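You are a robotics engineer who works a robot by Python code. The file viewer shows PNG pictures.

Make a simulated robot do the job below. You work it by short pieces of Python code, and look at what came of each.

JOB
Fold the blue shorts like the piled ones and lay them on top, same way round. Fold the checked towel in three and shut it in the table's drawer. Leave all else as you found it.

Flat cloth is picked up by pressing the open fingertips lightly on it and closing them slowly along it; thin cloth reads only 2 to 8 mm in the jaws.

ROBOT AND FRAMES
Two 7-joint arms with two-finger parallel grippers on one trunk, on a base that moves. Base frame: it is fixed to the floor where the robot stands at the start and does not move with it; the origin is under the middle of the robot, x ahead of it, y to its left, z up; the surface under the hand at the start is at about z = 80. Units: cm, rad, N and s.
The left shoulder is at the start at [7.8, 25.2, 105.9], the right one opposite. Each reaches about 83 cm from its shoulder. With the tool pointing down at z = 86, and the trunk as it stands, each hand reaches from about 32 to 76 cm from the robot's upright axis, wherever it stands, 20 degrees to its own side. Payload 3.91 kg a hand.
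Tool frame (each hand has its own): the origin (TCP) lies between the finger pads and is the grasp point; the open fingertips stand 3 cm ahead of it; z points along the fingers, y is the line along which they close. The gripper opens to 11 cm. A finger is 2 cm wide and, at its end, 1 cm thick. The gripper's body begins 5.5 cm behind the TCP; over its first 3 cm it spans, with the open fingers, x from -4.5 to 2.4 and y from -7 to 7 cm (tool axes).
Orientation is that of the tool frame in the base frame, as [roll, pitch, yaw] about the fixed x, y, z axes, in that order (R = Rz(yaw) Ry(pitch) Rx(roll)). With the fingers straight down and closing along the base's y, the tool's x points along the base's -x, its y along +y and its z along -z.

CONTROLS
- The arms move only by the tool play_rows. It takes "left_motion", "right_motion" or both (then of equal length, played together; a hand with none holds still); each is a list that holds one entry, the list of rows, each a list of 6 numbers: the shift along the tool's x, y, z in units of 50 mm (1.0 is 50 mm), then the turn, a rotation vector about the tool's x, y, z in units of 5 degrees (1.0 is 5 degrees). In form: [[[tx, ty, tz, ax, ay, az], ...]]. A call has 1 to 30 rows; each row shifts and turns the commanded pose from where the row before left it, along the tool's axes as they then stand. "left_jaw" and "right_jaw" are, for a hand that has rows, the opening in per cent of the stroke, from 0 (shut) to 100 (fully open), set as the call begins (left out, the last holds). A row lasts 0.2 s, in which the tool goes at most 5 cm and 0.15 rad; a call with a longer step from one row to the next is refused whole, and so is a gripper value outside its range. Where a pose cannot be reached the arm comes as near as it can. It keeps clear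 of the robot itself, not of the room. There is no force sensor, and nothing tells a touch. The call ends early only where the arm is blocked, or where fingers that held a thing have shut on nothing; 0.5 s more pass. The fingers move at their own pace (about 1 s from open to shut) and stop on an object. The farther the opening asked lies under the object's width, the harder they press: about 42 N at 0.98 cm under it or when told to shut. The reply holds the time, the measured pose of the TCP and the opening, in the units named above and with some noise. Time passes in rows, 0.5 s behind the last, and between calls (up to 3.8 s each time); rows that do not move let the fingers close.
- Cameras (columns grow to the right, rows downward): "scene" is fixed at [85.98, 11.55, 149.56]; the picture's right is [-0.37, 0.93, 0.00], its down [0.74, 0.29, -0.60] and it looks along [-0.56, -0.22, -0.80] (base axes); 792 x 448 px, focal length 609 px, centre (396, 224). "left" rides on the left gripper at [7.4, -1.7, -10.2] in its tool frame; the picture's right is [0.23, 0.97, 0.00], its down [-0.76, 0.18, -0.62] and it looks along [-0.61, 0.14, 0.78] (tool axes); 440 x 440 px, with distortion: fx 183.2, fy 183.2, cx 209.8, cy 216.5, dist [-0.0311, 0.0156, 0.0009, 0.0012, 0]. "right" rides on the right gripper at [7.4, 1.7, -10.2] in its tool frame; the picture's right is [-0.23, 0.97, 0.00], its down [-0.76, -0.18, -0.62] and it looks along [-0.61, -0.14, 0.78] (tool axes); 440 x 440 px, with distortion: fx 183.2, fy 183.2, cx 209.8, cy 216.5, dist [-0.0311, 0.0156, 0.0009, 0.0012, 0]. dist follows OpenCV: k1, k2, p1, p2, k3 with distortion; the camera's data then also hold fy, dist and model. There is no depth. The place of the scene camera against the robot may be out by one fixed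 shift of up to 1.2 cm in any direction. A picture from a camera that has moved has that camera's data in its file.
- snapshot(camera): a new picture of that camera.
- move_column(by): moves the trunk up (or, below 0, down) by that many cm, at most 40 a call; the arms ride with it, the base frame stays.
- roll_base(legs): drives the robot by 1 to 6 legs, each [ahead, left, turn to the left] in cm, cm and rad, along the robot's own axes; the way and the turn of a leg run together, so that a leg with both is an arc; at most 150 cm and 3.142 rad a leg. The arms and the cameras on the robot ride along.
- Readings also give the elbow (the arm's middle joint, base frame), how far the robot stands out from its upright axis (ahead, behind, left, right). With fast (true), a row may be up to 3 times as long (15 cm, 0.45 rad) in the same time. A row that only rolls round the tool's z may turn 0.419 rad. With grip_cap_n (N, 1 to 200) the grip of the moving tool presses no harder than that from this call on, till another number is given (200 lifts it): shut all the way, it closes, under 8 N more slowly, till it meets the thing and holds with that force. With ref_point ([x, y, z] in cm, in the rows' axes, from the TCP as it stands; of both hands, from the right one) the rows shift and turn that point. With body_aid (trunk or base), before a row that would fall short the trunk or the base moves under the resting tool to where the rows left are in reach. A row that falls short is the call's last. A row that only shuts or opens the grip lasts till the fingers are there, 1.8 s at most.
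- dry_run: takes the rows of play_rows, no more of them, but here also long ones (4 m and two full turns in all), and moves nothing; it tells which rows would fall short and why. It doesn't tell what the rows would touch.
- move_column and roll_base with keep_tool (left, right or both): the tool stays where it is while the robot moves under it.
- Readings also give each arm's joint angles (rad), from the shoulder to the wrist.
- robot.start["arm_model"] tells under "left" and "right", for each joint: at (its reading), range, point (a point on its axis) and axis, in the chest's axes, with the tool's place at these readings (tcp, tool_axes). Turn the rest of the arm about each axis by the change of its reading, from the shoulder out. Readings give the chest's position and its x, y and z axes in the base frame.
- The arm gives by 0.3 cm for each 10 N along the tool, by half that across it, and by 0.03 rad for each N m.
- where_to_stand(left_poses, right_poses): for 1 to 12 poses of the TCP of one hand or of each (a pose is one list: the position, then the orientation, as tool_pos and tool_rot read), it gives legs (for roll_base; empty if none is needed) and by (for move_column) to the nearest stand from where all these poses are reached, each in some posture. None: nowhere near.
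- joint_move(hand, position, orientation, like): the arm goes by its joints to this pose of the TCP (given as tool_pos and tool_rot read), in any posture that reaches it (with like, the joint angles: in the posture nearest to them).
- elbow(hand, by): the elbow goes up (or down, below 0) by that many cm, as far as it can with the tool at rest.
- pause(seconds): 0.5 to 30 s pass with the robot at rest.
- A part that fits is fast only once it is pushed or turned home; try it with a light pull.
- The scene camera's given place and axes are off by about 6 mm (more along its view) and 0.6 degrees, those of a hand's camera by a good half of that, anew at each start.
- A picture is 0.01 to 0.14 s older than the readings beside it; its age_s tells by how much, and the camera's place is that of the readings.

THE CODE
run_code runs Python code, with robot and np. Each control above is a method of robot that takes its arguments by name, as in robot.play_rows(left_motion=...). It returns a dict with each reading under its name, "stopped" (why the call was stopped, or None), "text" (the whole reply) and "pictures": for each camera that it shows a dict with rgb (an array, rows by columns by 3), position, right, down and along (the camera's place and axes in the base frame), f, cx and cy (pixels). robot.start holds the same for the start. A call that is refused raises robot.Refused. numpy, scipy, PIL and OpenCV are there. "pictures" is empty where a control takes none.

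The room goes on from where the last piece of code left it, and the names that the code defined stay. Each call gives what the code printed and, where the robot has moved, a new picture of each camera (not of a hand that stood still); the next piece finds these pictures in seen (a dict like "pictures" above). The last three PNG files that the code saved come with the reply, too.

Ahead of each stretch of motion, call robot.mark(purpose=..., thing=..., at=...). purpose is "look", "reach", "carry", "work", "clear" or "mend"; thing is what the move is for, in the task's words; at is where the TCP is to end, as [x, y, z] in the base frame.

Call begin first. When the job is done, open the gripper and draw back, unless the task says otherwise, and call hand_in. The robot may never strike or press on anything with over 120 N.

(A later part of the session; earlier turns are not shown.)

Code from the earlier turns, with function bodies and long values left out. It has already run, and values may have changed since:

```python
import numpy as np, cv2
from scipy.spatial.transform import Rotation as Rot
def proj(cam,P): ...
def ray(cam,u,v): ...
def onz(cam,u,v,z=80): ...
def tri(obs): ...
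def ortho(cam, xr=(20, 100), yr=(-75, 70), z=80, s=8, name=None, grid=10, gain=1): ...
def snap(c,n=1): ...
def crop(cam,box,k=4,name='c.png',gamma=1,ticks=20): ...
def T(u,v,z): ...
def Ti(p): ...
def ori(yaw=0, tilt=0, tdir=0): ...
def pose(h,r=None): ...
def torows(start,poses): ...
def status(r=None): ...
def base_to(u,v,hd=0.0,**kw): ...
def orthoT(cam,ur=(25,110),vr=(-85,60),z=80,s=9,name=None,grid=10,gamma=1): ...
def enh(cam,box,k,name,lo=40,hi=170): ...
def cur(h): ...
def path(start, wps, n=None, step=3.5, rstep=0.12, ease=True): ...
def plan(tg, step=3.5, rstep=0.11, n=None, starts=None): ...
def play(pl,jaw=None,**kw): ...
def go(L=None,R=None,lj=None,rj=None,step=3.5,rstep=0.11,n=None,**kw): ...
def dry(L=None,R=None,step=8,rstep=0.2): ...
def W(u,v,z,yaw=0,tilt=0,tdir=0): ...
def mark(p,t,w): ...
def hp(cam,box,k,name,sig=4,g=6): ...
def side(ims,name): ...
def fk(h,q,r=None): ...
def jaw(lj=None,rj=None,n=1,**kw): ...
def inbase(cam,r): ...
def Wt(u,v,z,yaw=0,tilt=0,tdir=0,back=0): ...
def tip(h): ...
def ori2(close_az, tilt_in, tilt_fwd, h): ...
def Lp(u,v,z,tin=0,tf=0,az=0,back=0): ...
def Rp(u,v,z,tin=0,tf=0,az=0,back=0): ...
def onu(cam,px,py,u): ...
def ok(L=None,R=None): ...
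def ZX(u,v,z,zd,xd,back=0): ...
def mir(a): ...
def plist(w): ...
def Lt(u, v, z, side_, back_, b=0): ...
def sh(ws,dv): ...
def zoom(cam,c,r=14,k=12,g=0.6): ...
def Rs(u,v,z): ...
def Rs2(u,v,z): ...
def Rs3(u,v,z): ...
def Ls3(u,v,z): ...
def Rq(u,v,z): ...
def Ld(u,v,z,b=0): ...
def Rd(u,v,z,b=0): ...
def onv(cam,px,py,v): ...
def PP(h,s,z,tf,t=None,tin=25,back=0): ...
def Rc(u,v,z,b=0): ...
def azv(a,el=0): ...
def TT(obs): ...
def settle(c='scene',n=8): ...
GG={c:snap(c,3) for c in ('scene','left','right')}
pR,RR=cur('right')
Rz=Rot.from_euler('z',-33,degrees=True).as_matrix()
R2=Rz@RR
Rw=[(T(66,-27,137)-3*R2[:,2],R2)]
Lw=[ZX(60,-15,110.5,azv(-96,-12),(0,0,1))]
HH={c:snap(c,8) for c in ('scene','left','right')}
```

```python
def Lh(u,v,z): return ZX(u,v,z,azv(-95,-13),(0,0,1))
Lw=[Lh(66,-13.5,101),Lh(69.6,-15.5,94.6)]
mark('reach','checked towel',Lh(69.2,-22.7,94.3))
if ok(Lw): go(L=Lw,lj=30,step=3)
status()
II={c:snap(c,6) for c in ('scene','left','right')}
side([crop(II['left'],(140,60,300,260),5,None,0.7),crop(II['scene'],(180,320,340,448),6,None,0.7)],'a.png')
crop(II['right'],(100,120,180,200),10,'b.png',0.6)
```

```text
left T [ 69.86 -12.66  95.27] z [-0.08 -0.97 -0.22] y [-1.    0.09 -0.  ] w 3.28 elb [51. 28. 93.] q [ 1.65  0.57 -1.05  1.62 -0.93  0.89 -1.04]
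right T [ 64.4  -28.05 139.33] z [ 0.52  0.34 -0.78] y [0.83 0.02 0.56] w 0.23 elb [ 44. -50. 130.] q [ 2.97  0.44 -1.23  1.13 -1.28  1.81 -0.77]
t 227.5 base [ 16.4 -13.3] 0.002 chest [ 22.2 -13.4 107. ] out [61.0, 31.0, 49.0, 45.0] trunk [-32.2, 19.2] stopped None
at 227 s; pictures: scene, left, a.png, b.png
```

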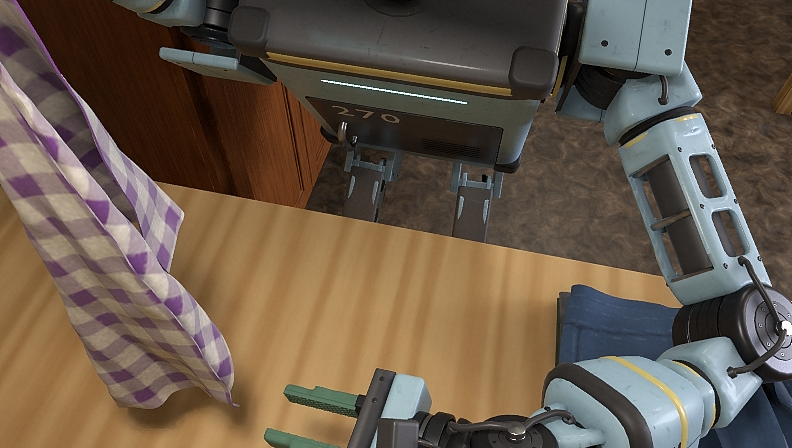

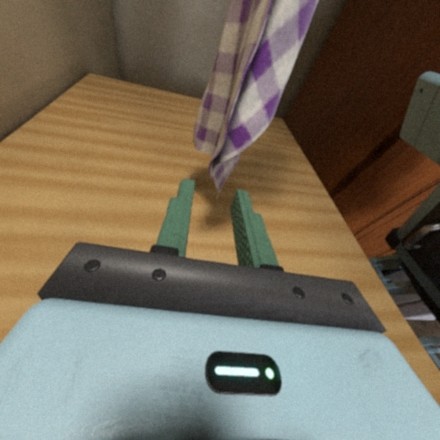

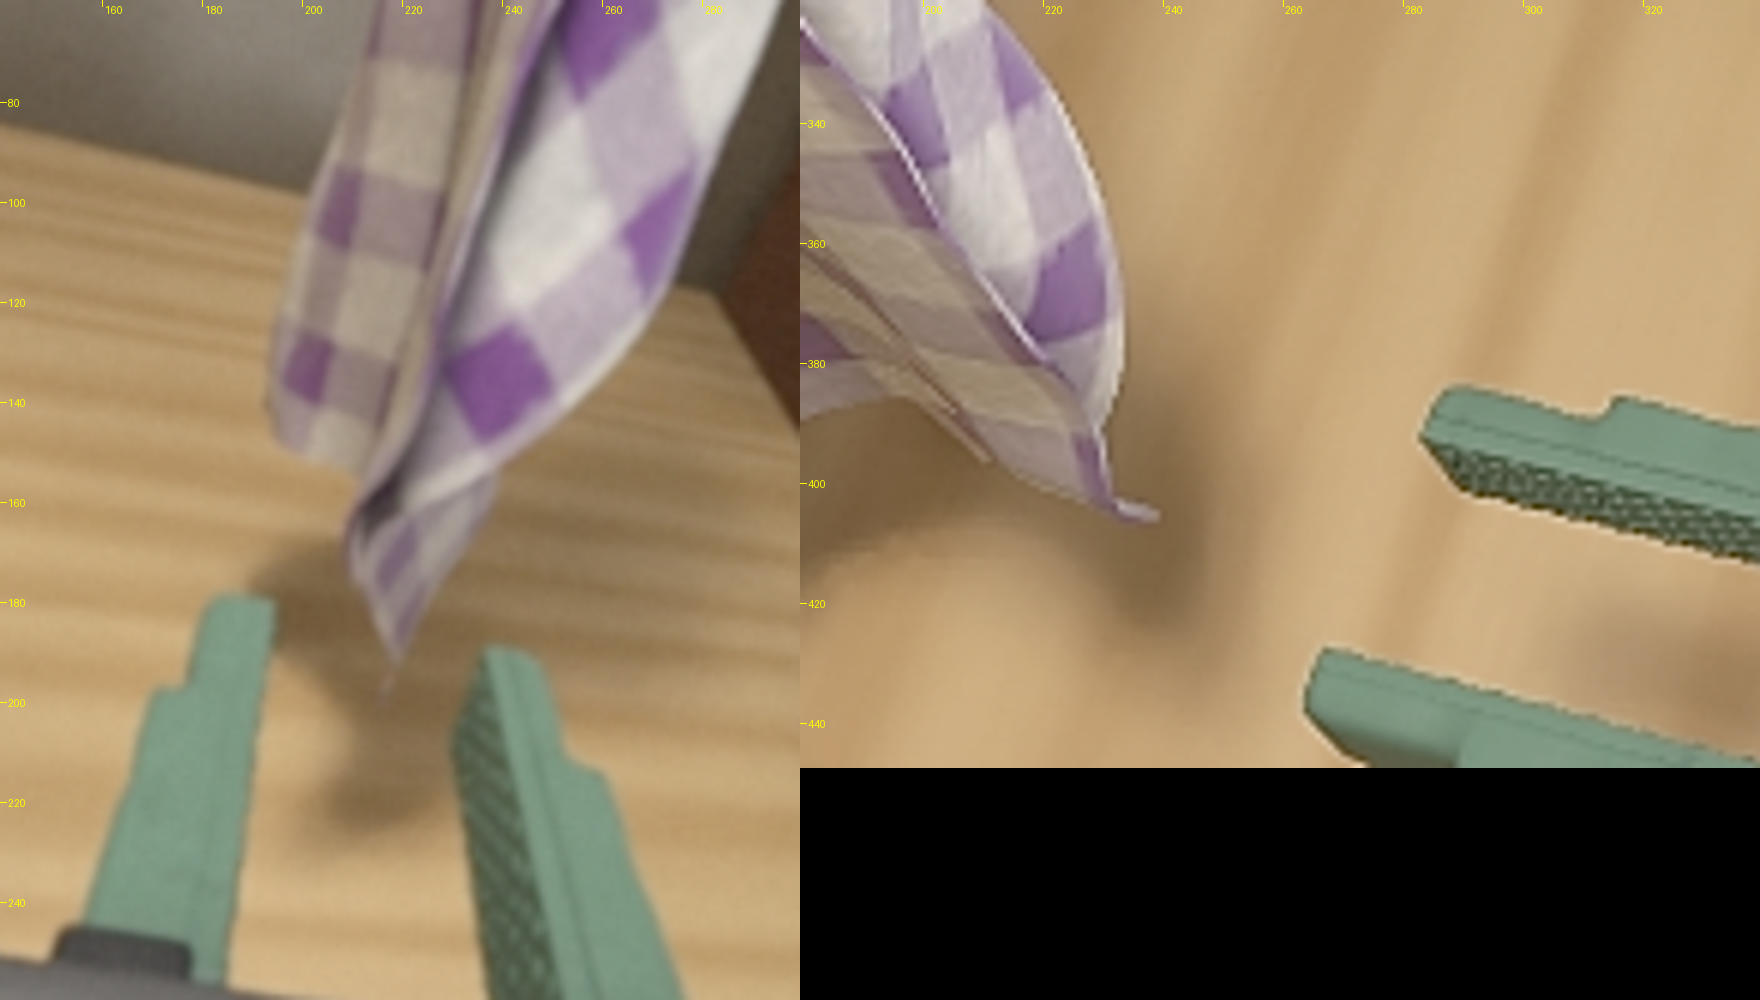

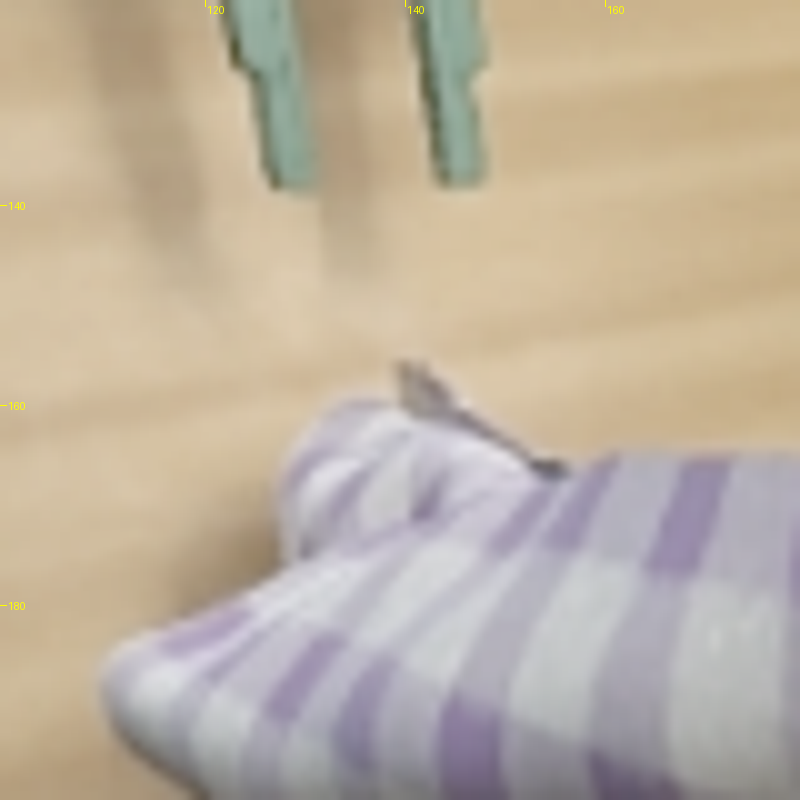

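```python
for lp in ((210,177),(208,165),(219,190),(216,200)):
    print(lp,[ (sp,TT([(II['left'],*lp),(II['scene'],*sp)])) for sp in ((231,403),(238,405))])
print('right+scene',TT([(II['right'],139.5,156),(II['scene'],238,405)]),TT([(II['right'],139.5,156),(II['scene'],231,403)]))
print('right+left',TT([(II['right'],139.5,156),(II['left'],210,177)]),TT([(II['right'],139.5,156),(II['left'],216,200)]))
print('pleat sq',TT([(II['left'],239,136),(II['scene'],224,367)]))
print('edge',TT([(II['left'],226,133),(II['scene'],219,378)]))
print('fingertips in scene',TT([(II['left'],237,190),(II['scene'],284,391)]),TT([(II['left'],194,181),(II['scene'],267,428)]))
print(proj(II['right'],T(69.6,-15.5,94.6)))
```

```text
(210, 177) [((231, 403), (array([ 68.5, -22.3,  90.2]), [0.22, 0.22])), ((238, 405), (array([ 68.8, -21.3,  91.1]), [0.25, 0.25]))]
(208, 165) [((231, 403), (array([ 69.2, -21.5,  92.5]), [0.18, 0.18])), ((238, 405), (array([ 69.5, -20.5,  93.2]), [0.21, 0.21]))]
(219, 190) [((231, 403), (array([ 67. , -23.4,  87.1]), [0.76, 0.76])), ((238, 405), (array([ 67.4, -22.3,  88.2]), [0.76, 0.76]))]
(216, 200) [((231, 403), (array([ 66.3, -24.6,  83.8]), [0.51, 0.51])), ((238, 405), (array([ 66.7, -23.3,  85.2]), [0.52, 0.52]))]
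right+scene (array([ 69.3, -20.6,  92.5]), [0.23, 0.23]) (array([ 69.4, -20.8,  93.3]), [0.49, 0.49])
right+left (array([ 69. , -20.3,  92.1]), [0.26, 0.26]) (array([ 68.6, -19.7,  89.7]), [1.18, 1.18])
pleat sq (array([ 67. , -22.1,  96.1]), [0.4, 0.4])
edge (array([ 68.3, -22.2,  96.2]), [0.28, 0.28])
fingertips in scene (array([ 67.2, -16.5,  94. ]), [0.38, 0.38]) (array([ 71. , -16.9,  93.9]), [0.26, 0.26])
[136.95495162 136.4843073 ]
at 227 s; pictures: none, as the robot has not moved
```

```python
go(L=[Lh(70.3,-19,93.7),Lh(70.1,-22.6,93.5)],step=1.8)
J1={c:snap(c,2) for c in ('scene','left','right')}
side([crop(J1['left'],(140,60,300,260),4,None,0.7),crop(J1['scene'],(180,320,340,448),5,None,0.7)],'a.png')
```

```text
at 231 s; pictures: scene, left, a.png
```

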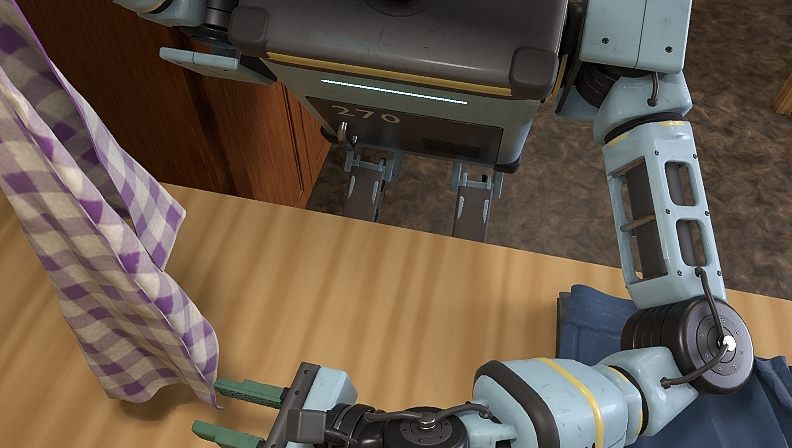

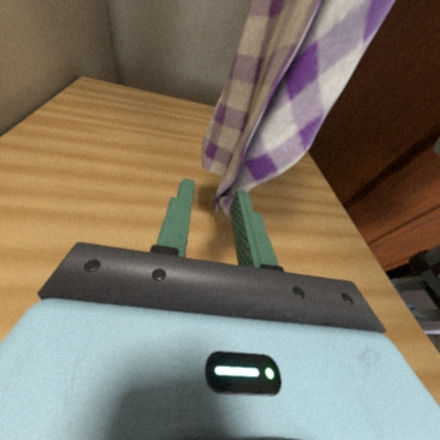

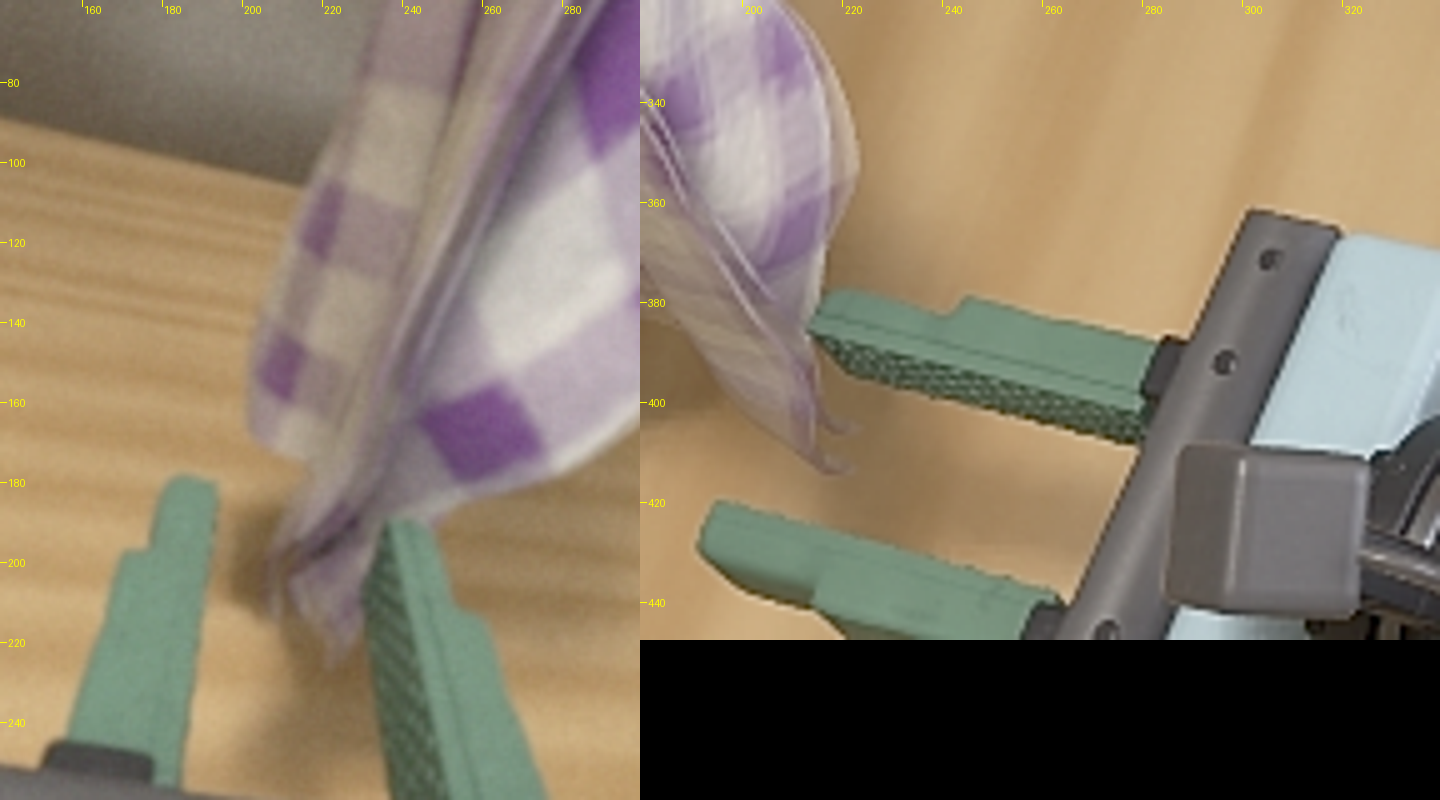

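```python
settle(n=8)
J1={c:snap(c,4) for c in ('scene','left','right')}
side([crop(J1['left'],(170,130,280,250),7,None,0.7),crop(J1['scene'],(180,350,280,448),8,None,0.7)],'a.png')
crop(J1['right'],(100,120,180,200),10,'b.png',0.6)
```

```text
2.6 2.6 2.5 2.9 2.4 2.7 2.3
at 231 s; pictures: a.png, b.png
```

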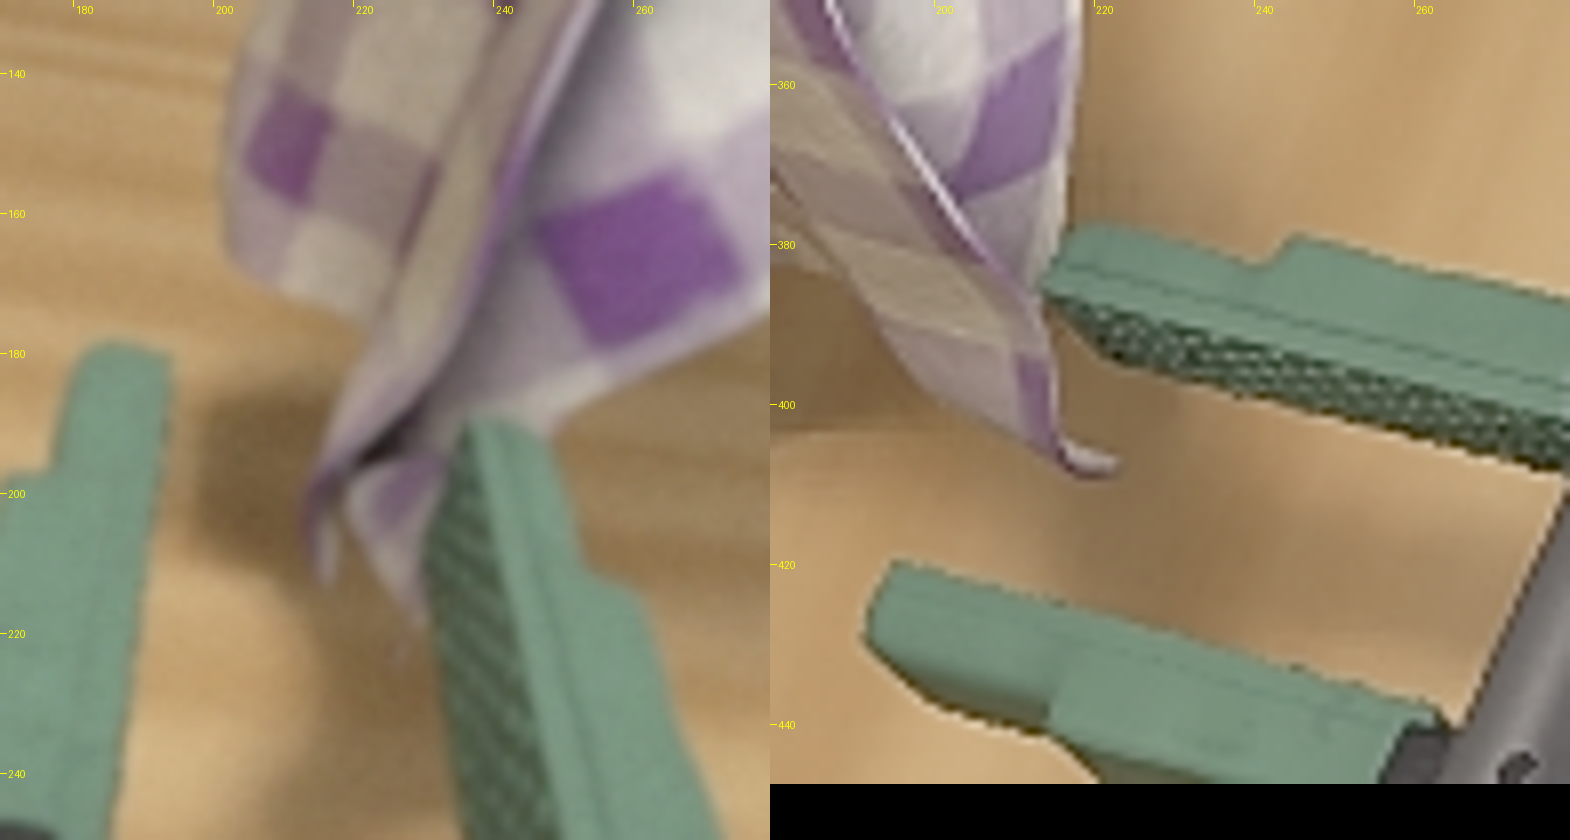

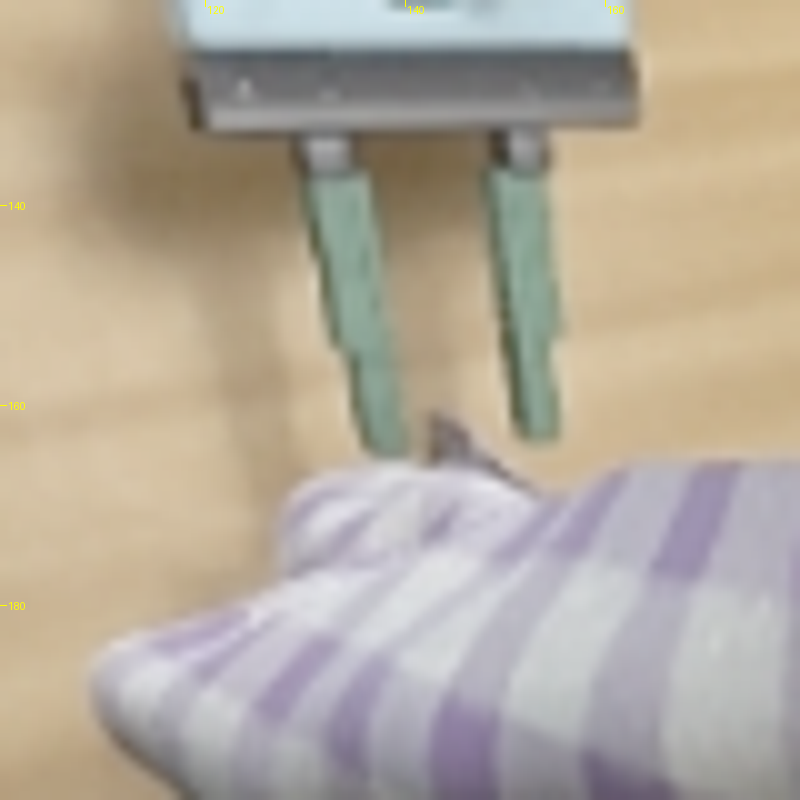

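```python
status()
```

```text
left T [ 70.42 -19.79  94.2 ] z [-0.09 -0.97 -0.23] y [-1.    0.09 -0.  ] w 3.28 elb [53. 22. 93.] q [ 1.68  0.4  -1.12  1.52 -1.01  0.81 -1.01]
right T [ 64.41 -28.05 139.32] z [ 0.52  0.34 -0.78] y [0.83 0.02 0.56] w 0.23 elb [ 44. -50. 130.] q [ 2.97  0.44 -1.23  1.13 -1.28  1.81 -0.77]
t 228.9 base [ 16.4 -13.3] 0.002 chest [ 22.2 -13.4 107. ] out [62.0, 31.0, 43.0, 45.0] trunk [-32.2, 19.2] stopped None
at 231 s; pictures: none, as the robot has not moved
```

```python
S=snap('scene',3);Lc=snap('left',3);Rc=snap('right',3)
crop(S,(0,0,792,448),1.6,'s.png',ticks=50)
crop(Lc,(0,0,440,440),2.4,'l.png',ticks=40)
crop(Rc,(0,0,440,440),2,'r.png',ticks=40)
```

```text
at 231 s; pictures: s.png, l.png, r.png
```

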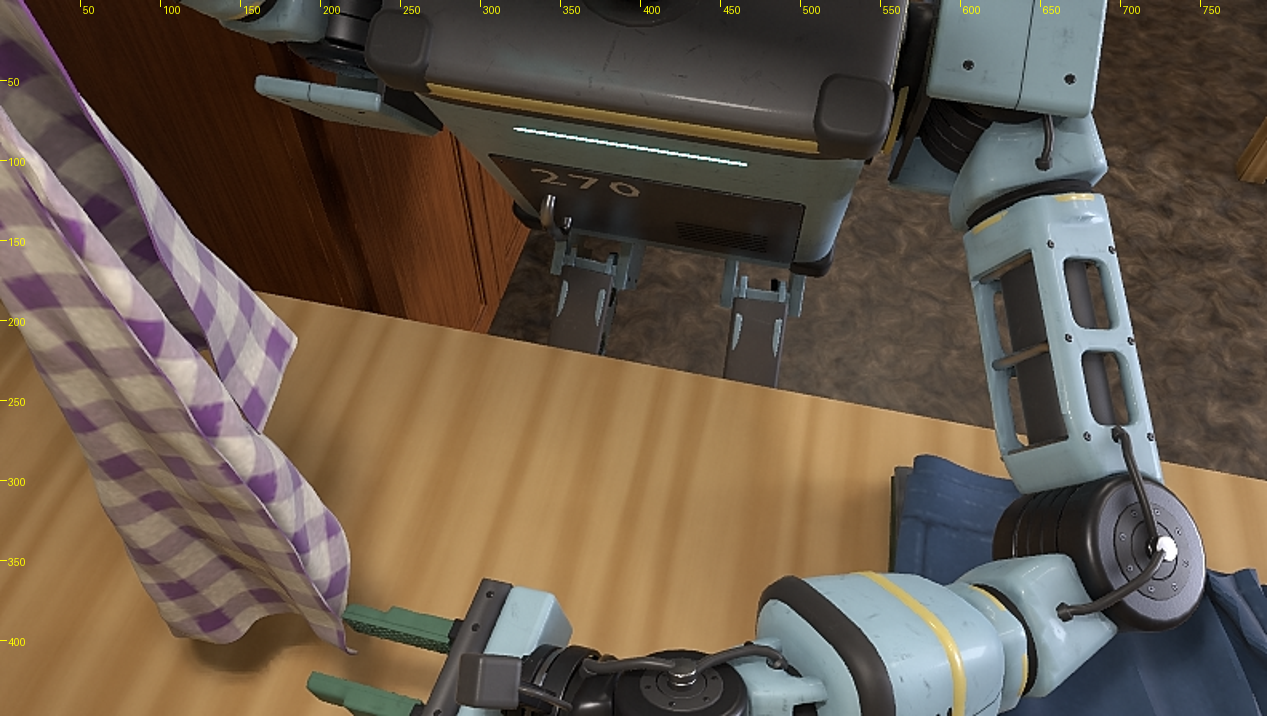

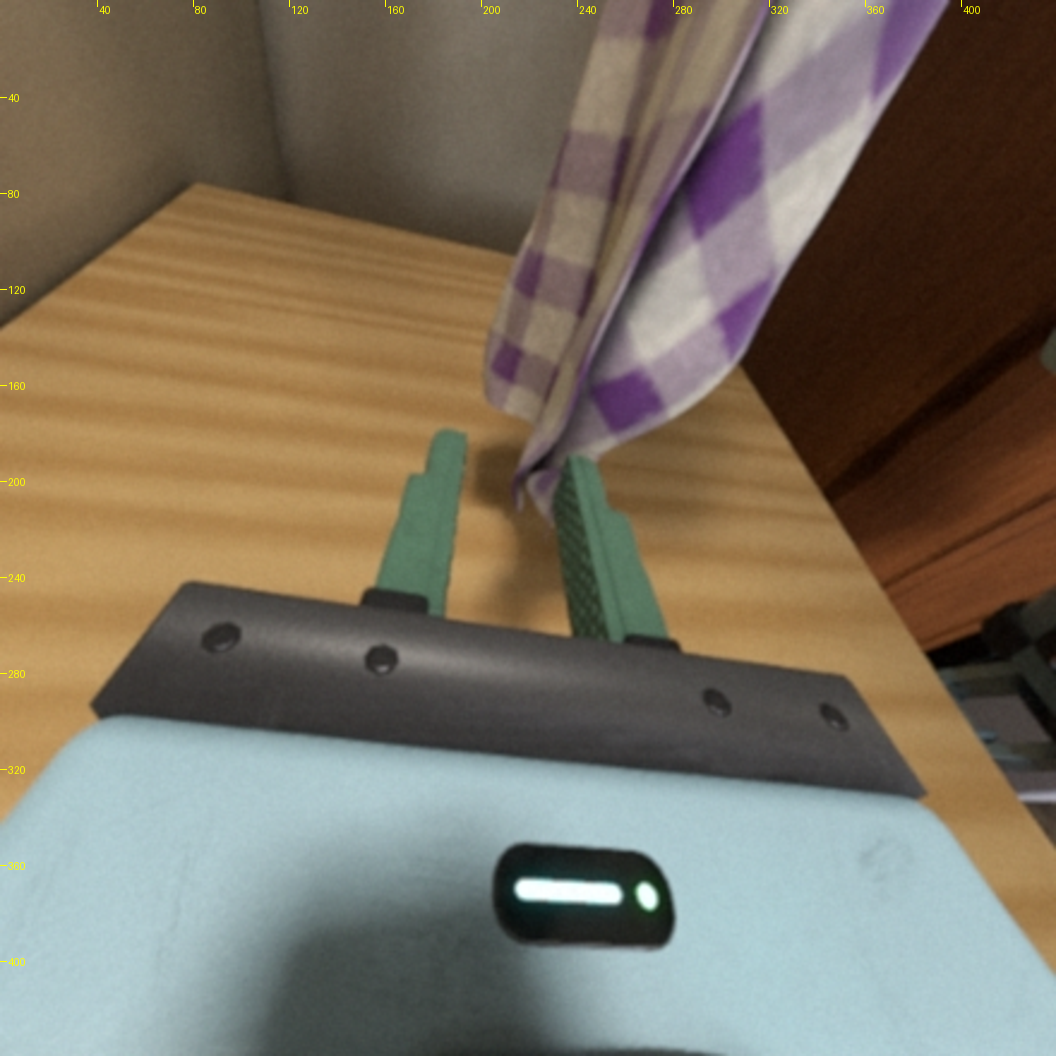

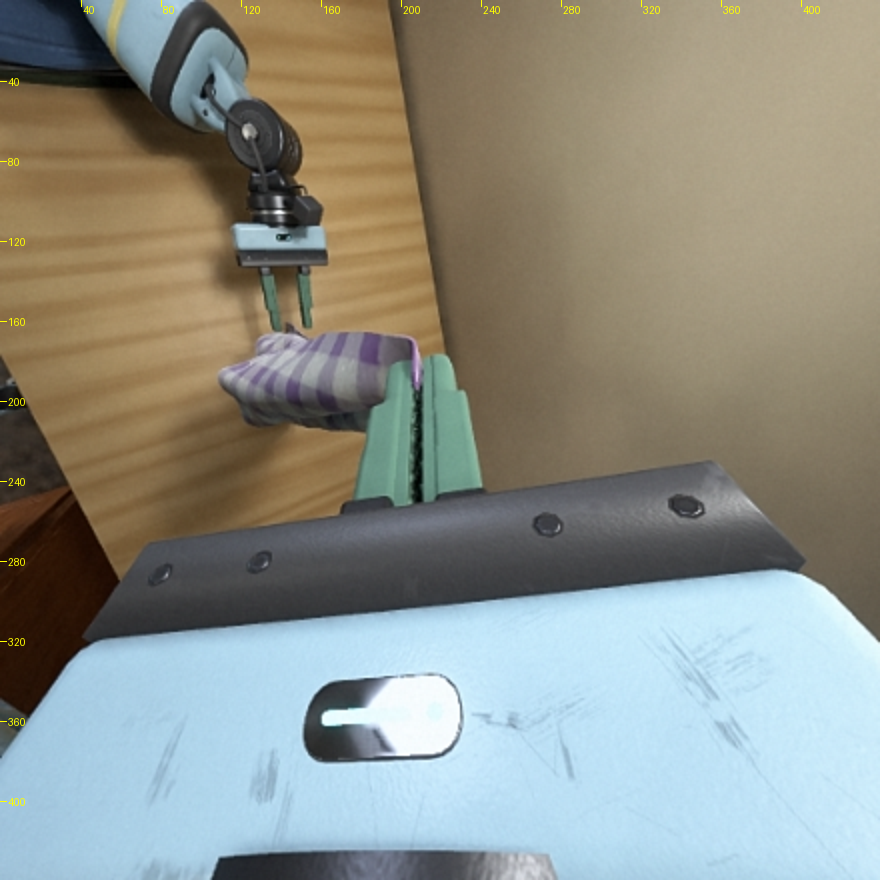

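```python
a=crop(S,(140,300,300,448),6,None,ticks=20)
b=crop(Lc,(170,110,290,230),7.4,None,ticks=20)
side([a,b],'c.png')
crop(Rc,(100,120,200,220),8,'d.png')
print(TT([(S,223,407),(Lc,216,211)]))
print(tip('left'))
```

```text
(array([ 69.1, -22.8,  90.5]), [0.28, 0.28])
[ 70.16265737 -22.69584454  93.51959449]
at 231 s; pictures: c.png, d.png
```

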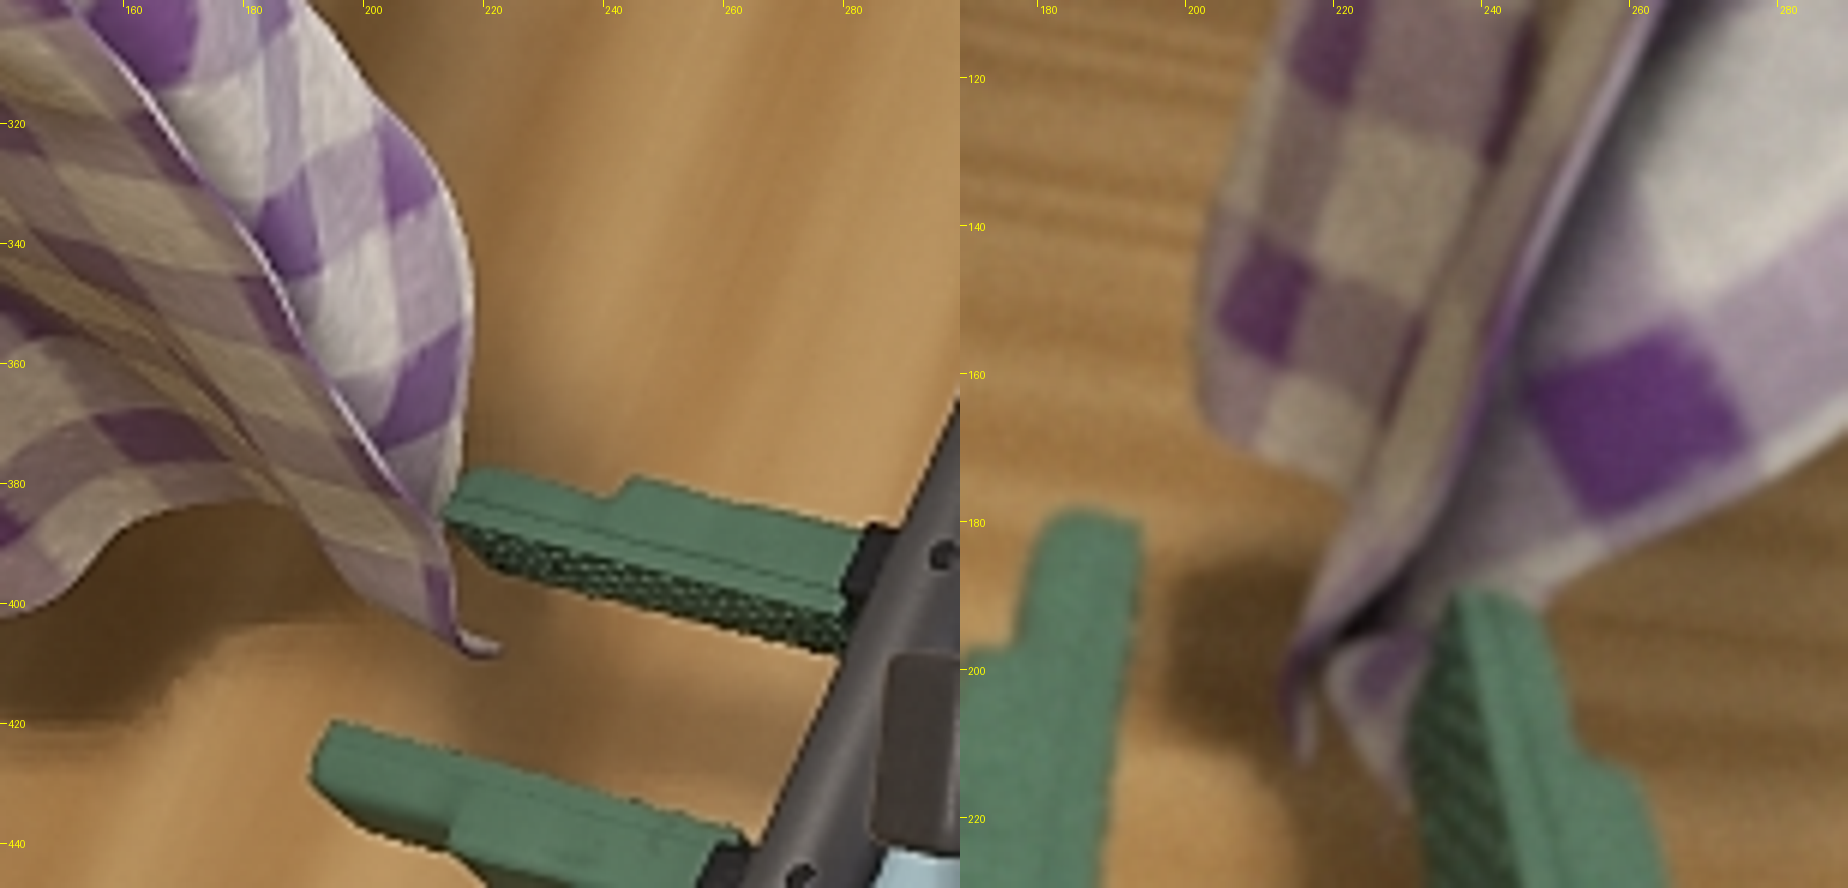

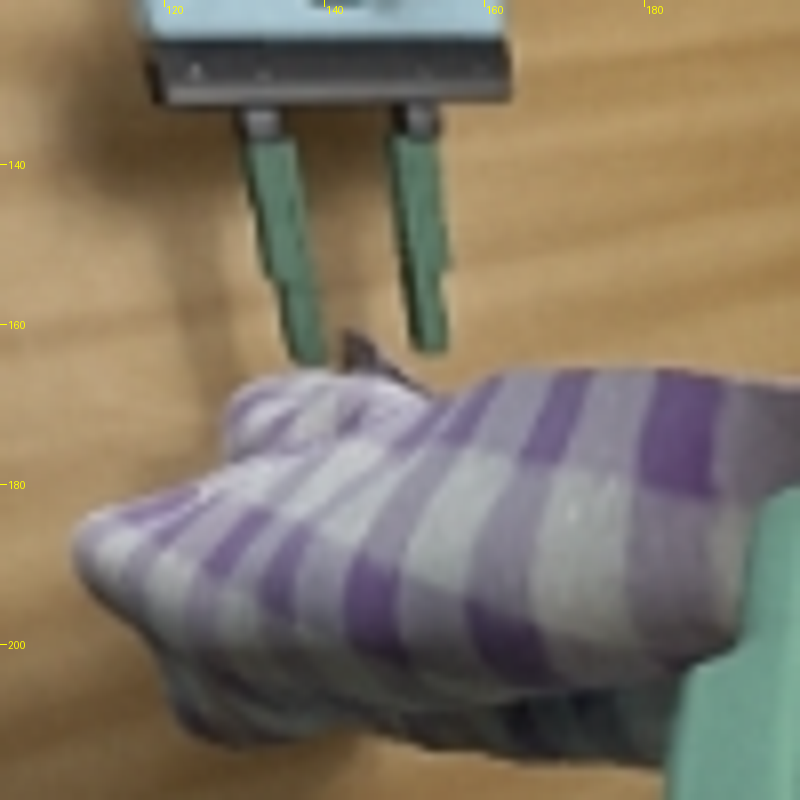

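```python
print('near top inner',TT([(S,213.5,385),(Lc,236.5,189.5),(Rc,139.5,165)]),TT([(S,213.5,385),(Lc,236.5,189.5)]))
print('far top inner',TT([(S,195,420),(Lc,194,180),(Rc,151.5,163.5)]),TT([(S,195,420),(Lc,194,180)]))
print('corner',TT([(S,223,408),(Lc,216,212),(Rc,143,160.5)]),TT([(S,223,408),(Lc,216,212)]),TT([(S,223,408),(Rc,143,160.5)]))
print('knee',TT([(S,216,407),(Lc,214,201)]),TT([(S,215,395),(Lc,224,193)]))
p,R=pose('left')
for s in (-1,1):
  for x in (-1,1):
    P=p+3*R[:,2]+s*1.64*R[:,1]+x*R[:,0]
    print(s,x,Ti(P).round(2),proj(S,P).round(1),proj(Lc,P).round(1),proj(Rc,P).round(1))
```

```text
near top inner (array([ 68.2, -23. ,  93.8]), [0.49, 0.43, 0.15]) (array([ 67.9, -23.6,  93. ]), [0.4, 0.4])
far top inner (array([ 71.7, -23.3,  93.7]), [0.47, 0.28, 0.27]) (array([ 71.6, -24.1,  92.9]), [0.25, 0.25])
corner (array([ 69.7, -21.8,  92. ]), [0.44, 0.52, 0.2]) (array([ 69.1, -22.9,  90.3]), [0.32, 0.32]) (array([ 69.9, -21.9,  92.4]), [0.2, 0.2])
knee (array([ 69.6, -23.1,  91.6]), [0.29, 0.29]) (array([ 68.8, -23.2,  92.7]), [0.24, 0.24])
-1 -1 [ 71.82 -22.62  92.55] [209.7 424.3] [187.7 194.5] [150.8 162.1]
-1 1 [ 71.77 -23.07  94.5 ] [200.1 415.5] [191.7 173.3] [152.5 163.2]
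1 -1 [ 68.55 -22.32  92.54] [226.3 392.4] [224.8 201.9] [139.4 163.3]
1 1 [ 68.51 -22.78  94.49] [217.4 383. ] [231.6 181.9] [140.8 164.4]
at 231 s; pictures: none, as the robot has not moved
```

```python
dS=np.array([4.7,-2.8]);dL=np.array([-3.3,-6.0]);dR=np.array([1.1,-0.4])
def dense(pts,n=30):
    pts=np.array(pts,float);o=[]
    for a,b in zip(pts[:-1],pts[1:]): o+= [a+(b-a)*t for t in np.linspace(0,1,n,endpoint=False)]
    return np.array(o+[pts[-1]])
def match(c1,p1,d1,c2,curve,d2):
    best=None
    for q in dense(curve):
        P,e=tri([(c1,*(np.array(p1)+d1)),(c2,*(q+d2))])
        if best is None or e[0]<best[0]: best=(e[0],Ti(P).round(1),q.round(0))
    return best
edgeL=[(266,110),(252,138),(242,162),(237,180),(230,190),(218,198),(215,205),(216,212)]
for p in [(185,345),(195,365),(203,377),(210,385),(214,393),(215.5,405),(223,408)]:
    print('edge',p,match(S,p,dS,Lc,edgeL,dL))
pleatL=[(335,100),(320,125),(310,148),(290,167),(270,178),(248,190),(235,205),(230,218)]
for p in [(212,325),(217.5,342),(218,360),(216,375)]:
    print('pleat',p,match(S,p,dS,Lc,pleatL,dL))
botL=[(202,160),(205,168),(222,176),(218,190),(213,200),(215,210)]
for p in [(215,406),(207,402),(198,397),(192,388),(186,383),(170,383),(155,392),(145,400)]:
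    print('bottom',p,match(S,p,dS,Lc,botL,dL))
```

```text
edge (185, 345) (0.28, array([ 67.6, -24.6,  99.9]), array([266., 110.]))
edge (195, 365) (0.0, array([ 68.5, -23.4,  98.8]), array([255., 132.]))
edge (203, 377) (0.0, array([ 68.7, -23.1,  96.7]), array([242., 162.]))
edge (210, 385) (0.0, array([ 68.6, -22.9,  94.9]), array([235., 183.]))
edge (214, 393) (0.01, array([ 69.1, -22.4,  94.3]), array([228., 191.]))
edge (215.5, 405) (0.0, array([ 69.7, -22.3,  93. ]), array([216., 202.]))
edge (223, 408) (0.01, array([ 70.1, -21.2,  93.8]), array([215., 205.]))
pleat (212, 325) (0.0, array([ 63.9, -24. ,  97.7]), array([303., 155.]))
pleat (217.5, 342) (0.01, array([ 65.1, -23.2,  96.7]), array([286., 169.]))
pleat (218, 360) (0.0, array([ 66.3, -22.9,  95.6]), array([265., 181.]))
pleat (216, 375) (0.0, array([ 67.3, -23.1,  94. ]), array([247., 192.]))
bottom (215, 406) (0.0, array([ 71.1, -20.8,  97.2]), array([212., 171.]))
bottom (207, 402) (0.0, array([ 70.6, -22. ,  96.2]), array([215., 173.]))
bottom (198, 397) (0.0, array([ 70. , -23.4,  95.1]), array([218., 174.]))
bottom (192, 388) (0.16, array([ 69.2, -24.8,  94. ]), array([222., 176.]))
bottom (186, 383) (0.3, array([ 68.7, -25.9,  93.2]), array([222., 176.]))
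bottom (170, 383) (0.1, array([ 68.3, -28.3,  91.4]), array([222., 176.]))
bottom (155, 392) (0.0, array([ 67.2, -32.9,  84.1]), array([216., 195.]))
bottom (145, 400) (0.01, array([ 70.2, -30.3,  90.6]), array([205., 168.]))
at 231 s; pictures: none, as the robot has not moved
```

```python
w=ZX(70.7,-23.4,93.0,azv(-90,-13),(0,0,1))
mark('reach','checked towel corner',w)
go(L=[ZX(70.6,-22.8,93.2,azv(-93,-13),(0,0,1)),w],n=3)
settle(n=6)
S=snap('scene',3);Lc=snap('left',3);Rc=snap('right',3)
a=crop(S,(140,300,300,448),6,None,ticks=20)
b=crop(Lc,(170,110,290,230),7.4,None,ticks=20)
side([a,b],'c.png')
crop(Rc,(100,120,200,220),8,'d.png');print(tip('left'))
```

```text
33.1 2.3 2.6 2.2 2.4 [ 70.70720299 -23.53007087  93.0454394 ]
at 232 s; pictures: scene, left, c.png, d.png
```

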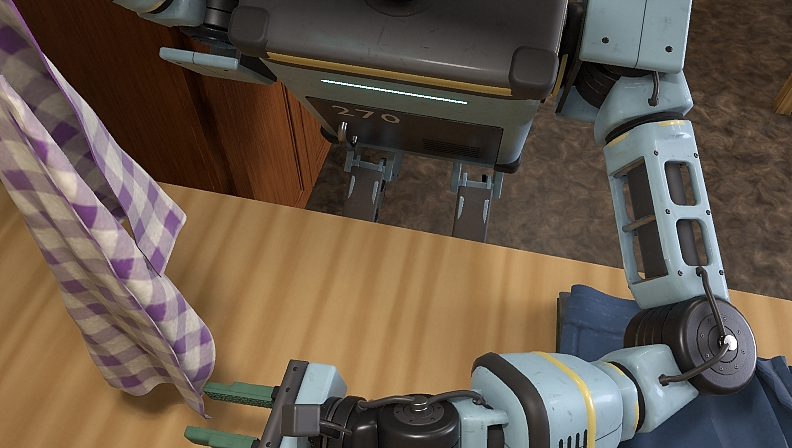

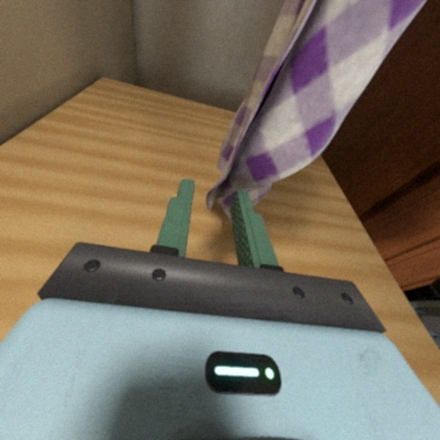

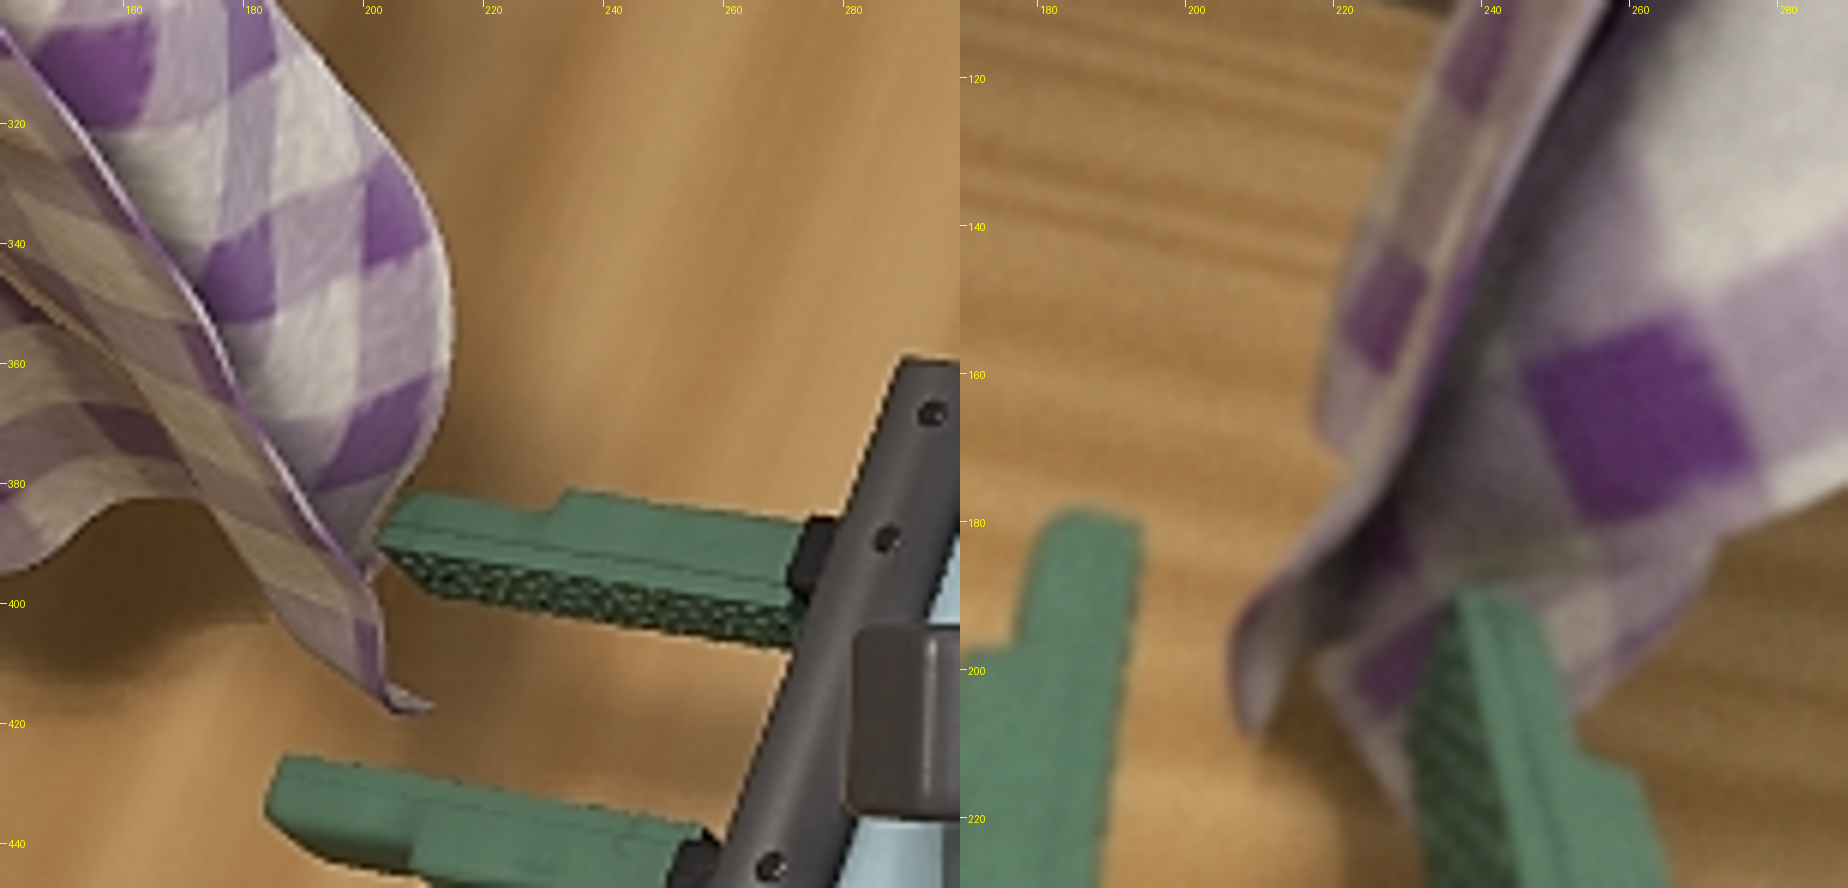

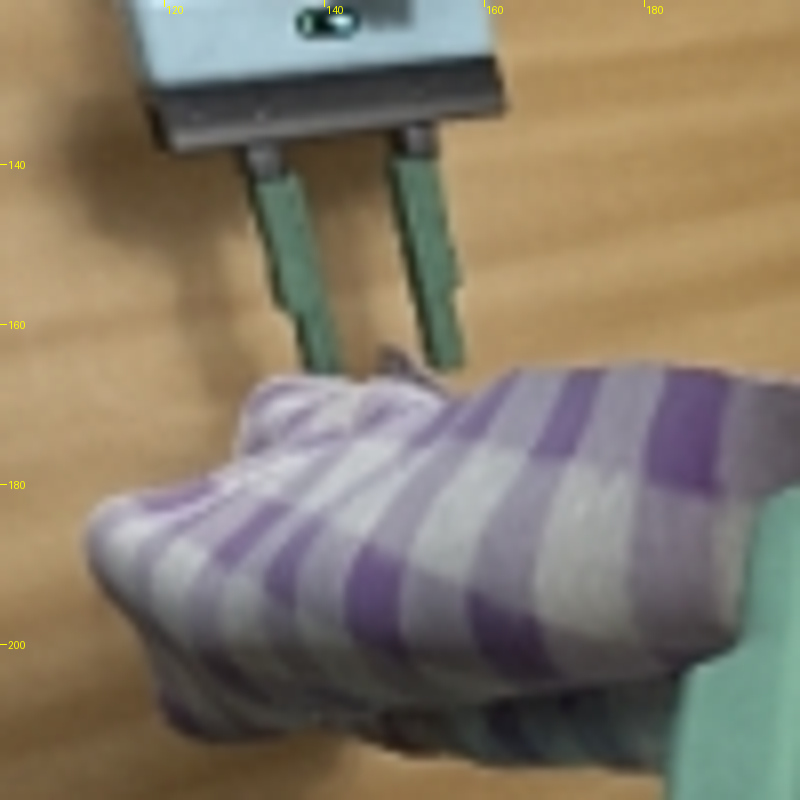

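```python
w1=ZX(70.1,-23.6,92.9,azv(-90,-13),(0,0,1));w2=ZX(69.8,-23.7,92.9,azv(-90,-13),(0,0,1))
mark('reach','checked towel corner',w2)
go(L=[w1],lj=16,n=1)
go(L=[w2],lj=0,n=2)
status()
S=snap('scene',3);Lc=snap('left',3);Rc=snap('right',3)
a=crop(S,(140,300,300,448),6,None,ticks=20)
b=crop(Lc,(170,110,290,230),7.4,None,ticks=20)
side([a,b],'c.png')
```

```text
left T [ 69.88 -20.79  93.58] z [-0.   -0.97 -0.22] y [-1.  0. -0.] w 0.2 elb [53. 23. 93.] q [ 1.68  0.42 -1.17  1.6  -1.1   0.66 -0.9 ]
right T [ 64.41 -28.05 139.32] z [ 0.52  0.34 -0.78] y [0.83 0.02 0.56] w 0.23 elb [ 44. -50. 130.] q [ 2.97  0.44 -1.23  1.13 -1.28  1.81 -0.77]
t 233.8 base [ 16.4 -13.3] 0.002 chest [ 22.1 -13.4 107. ] out [59.0, 31.0, 44.0, 45.0] trunk [-32.2, 19.2] stopped None
at 234 s; pictures: scene, left, c.png
```

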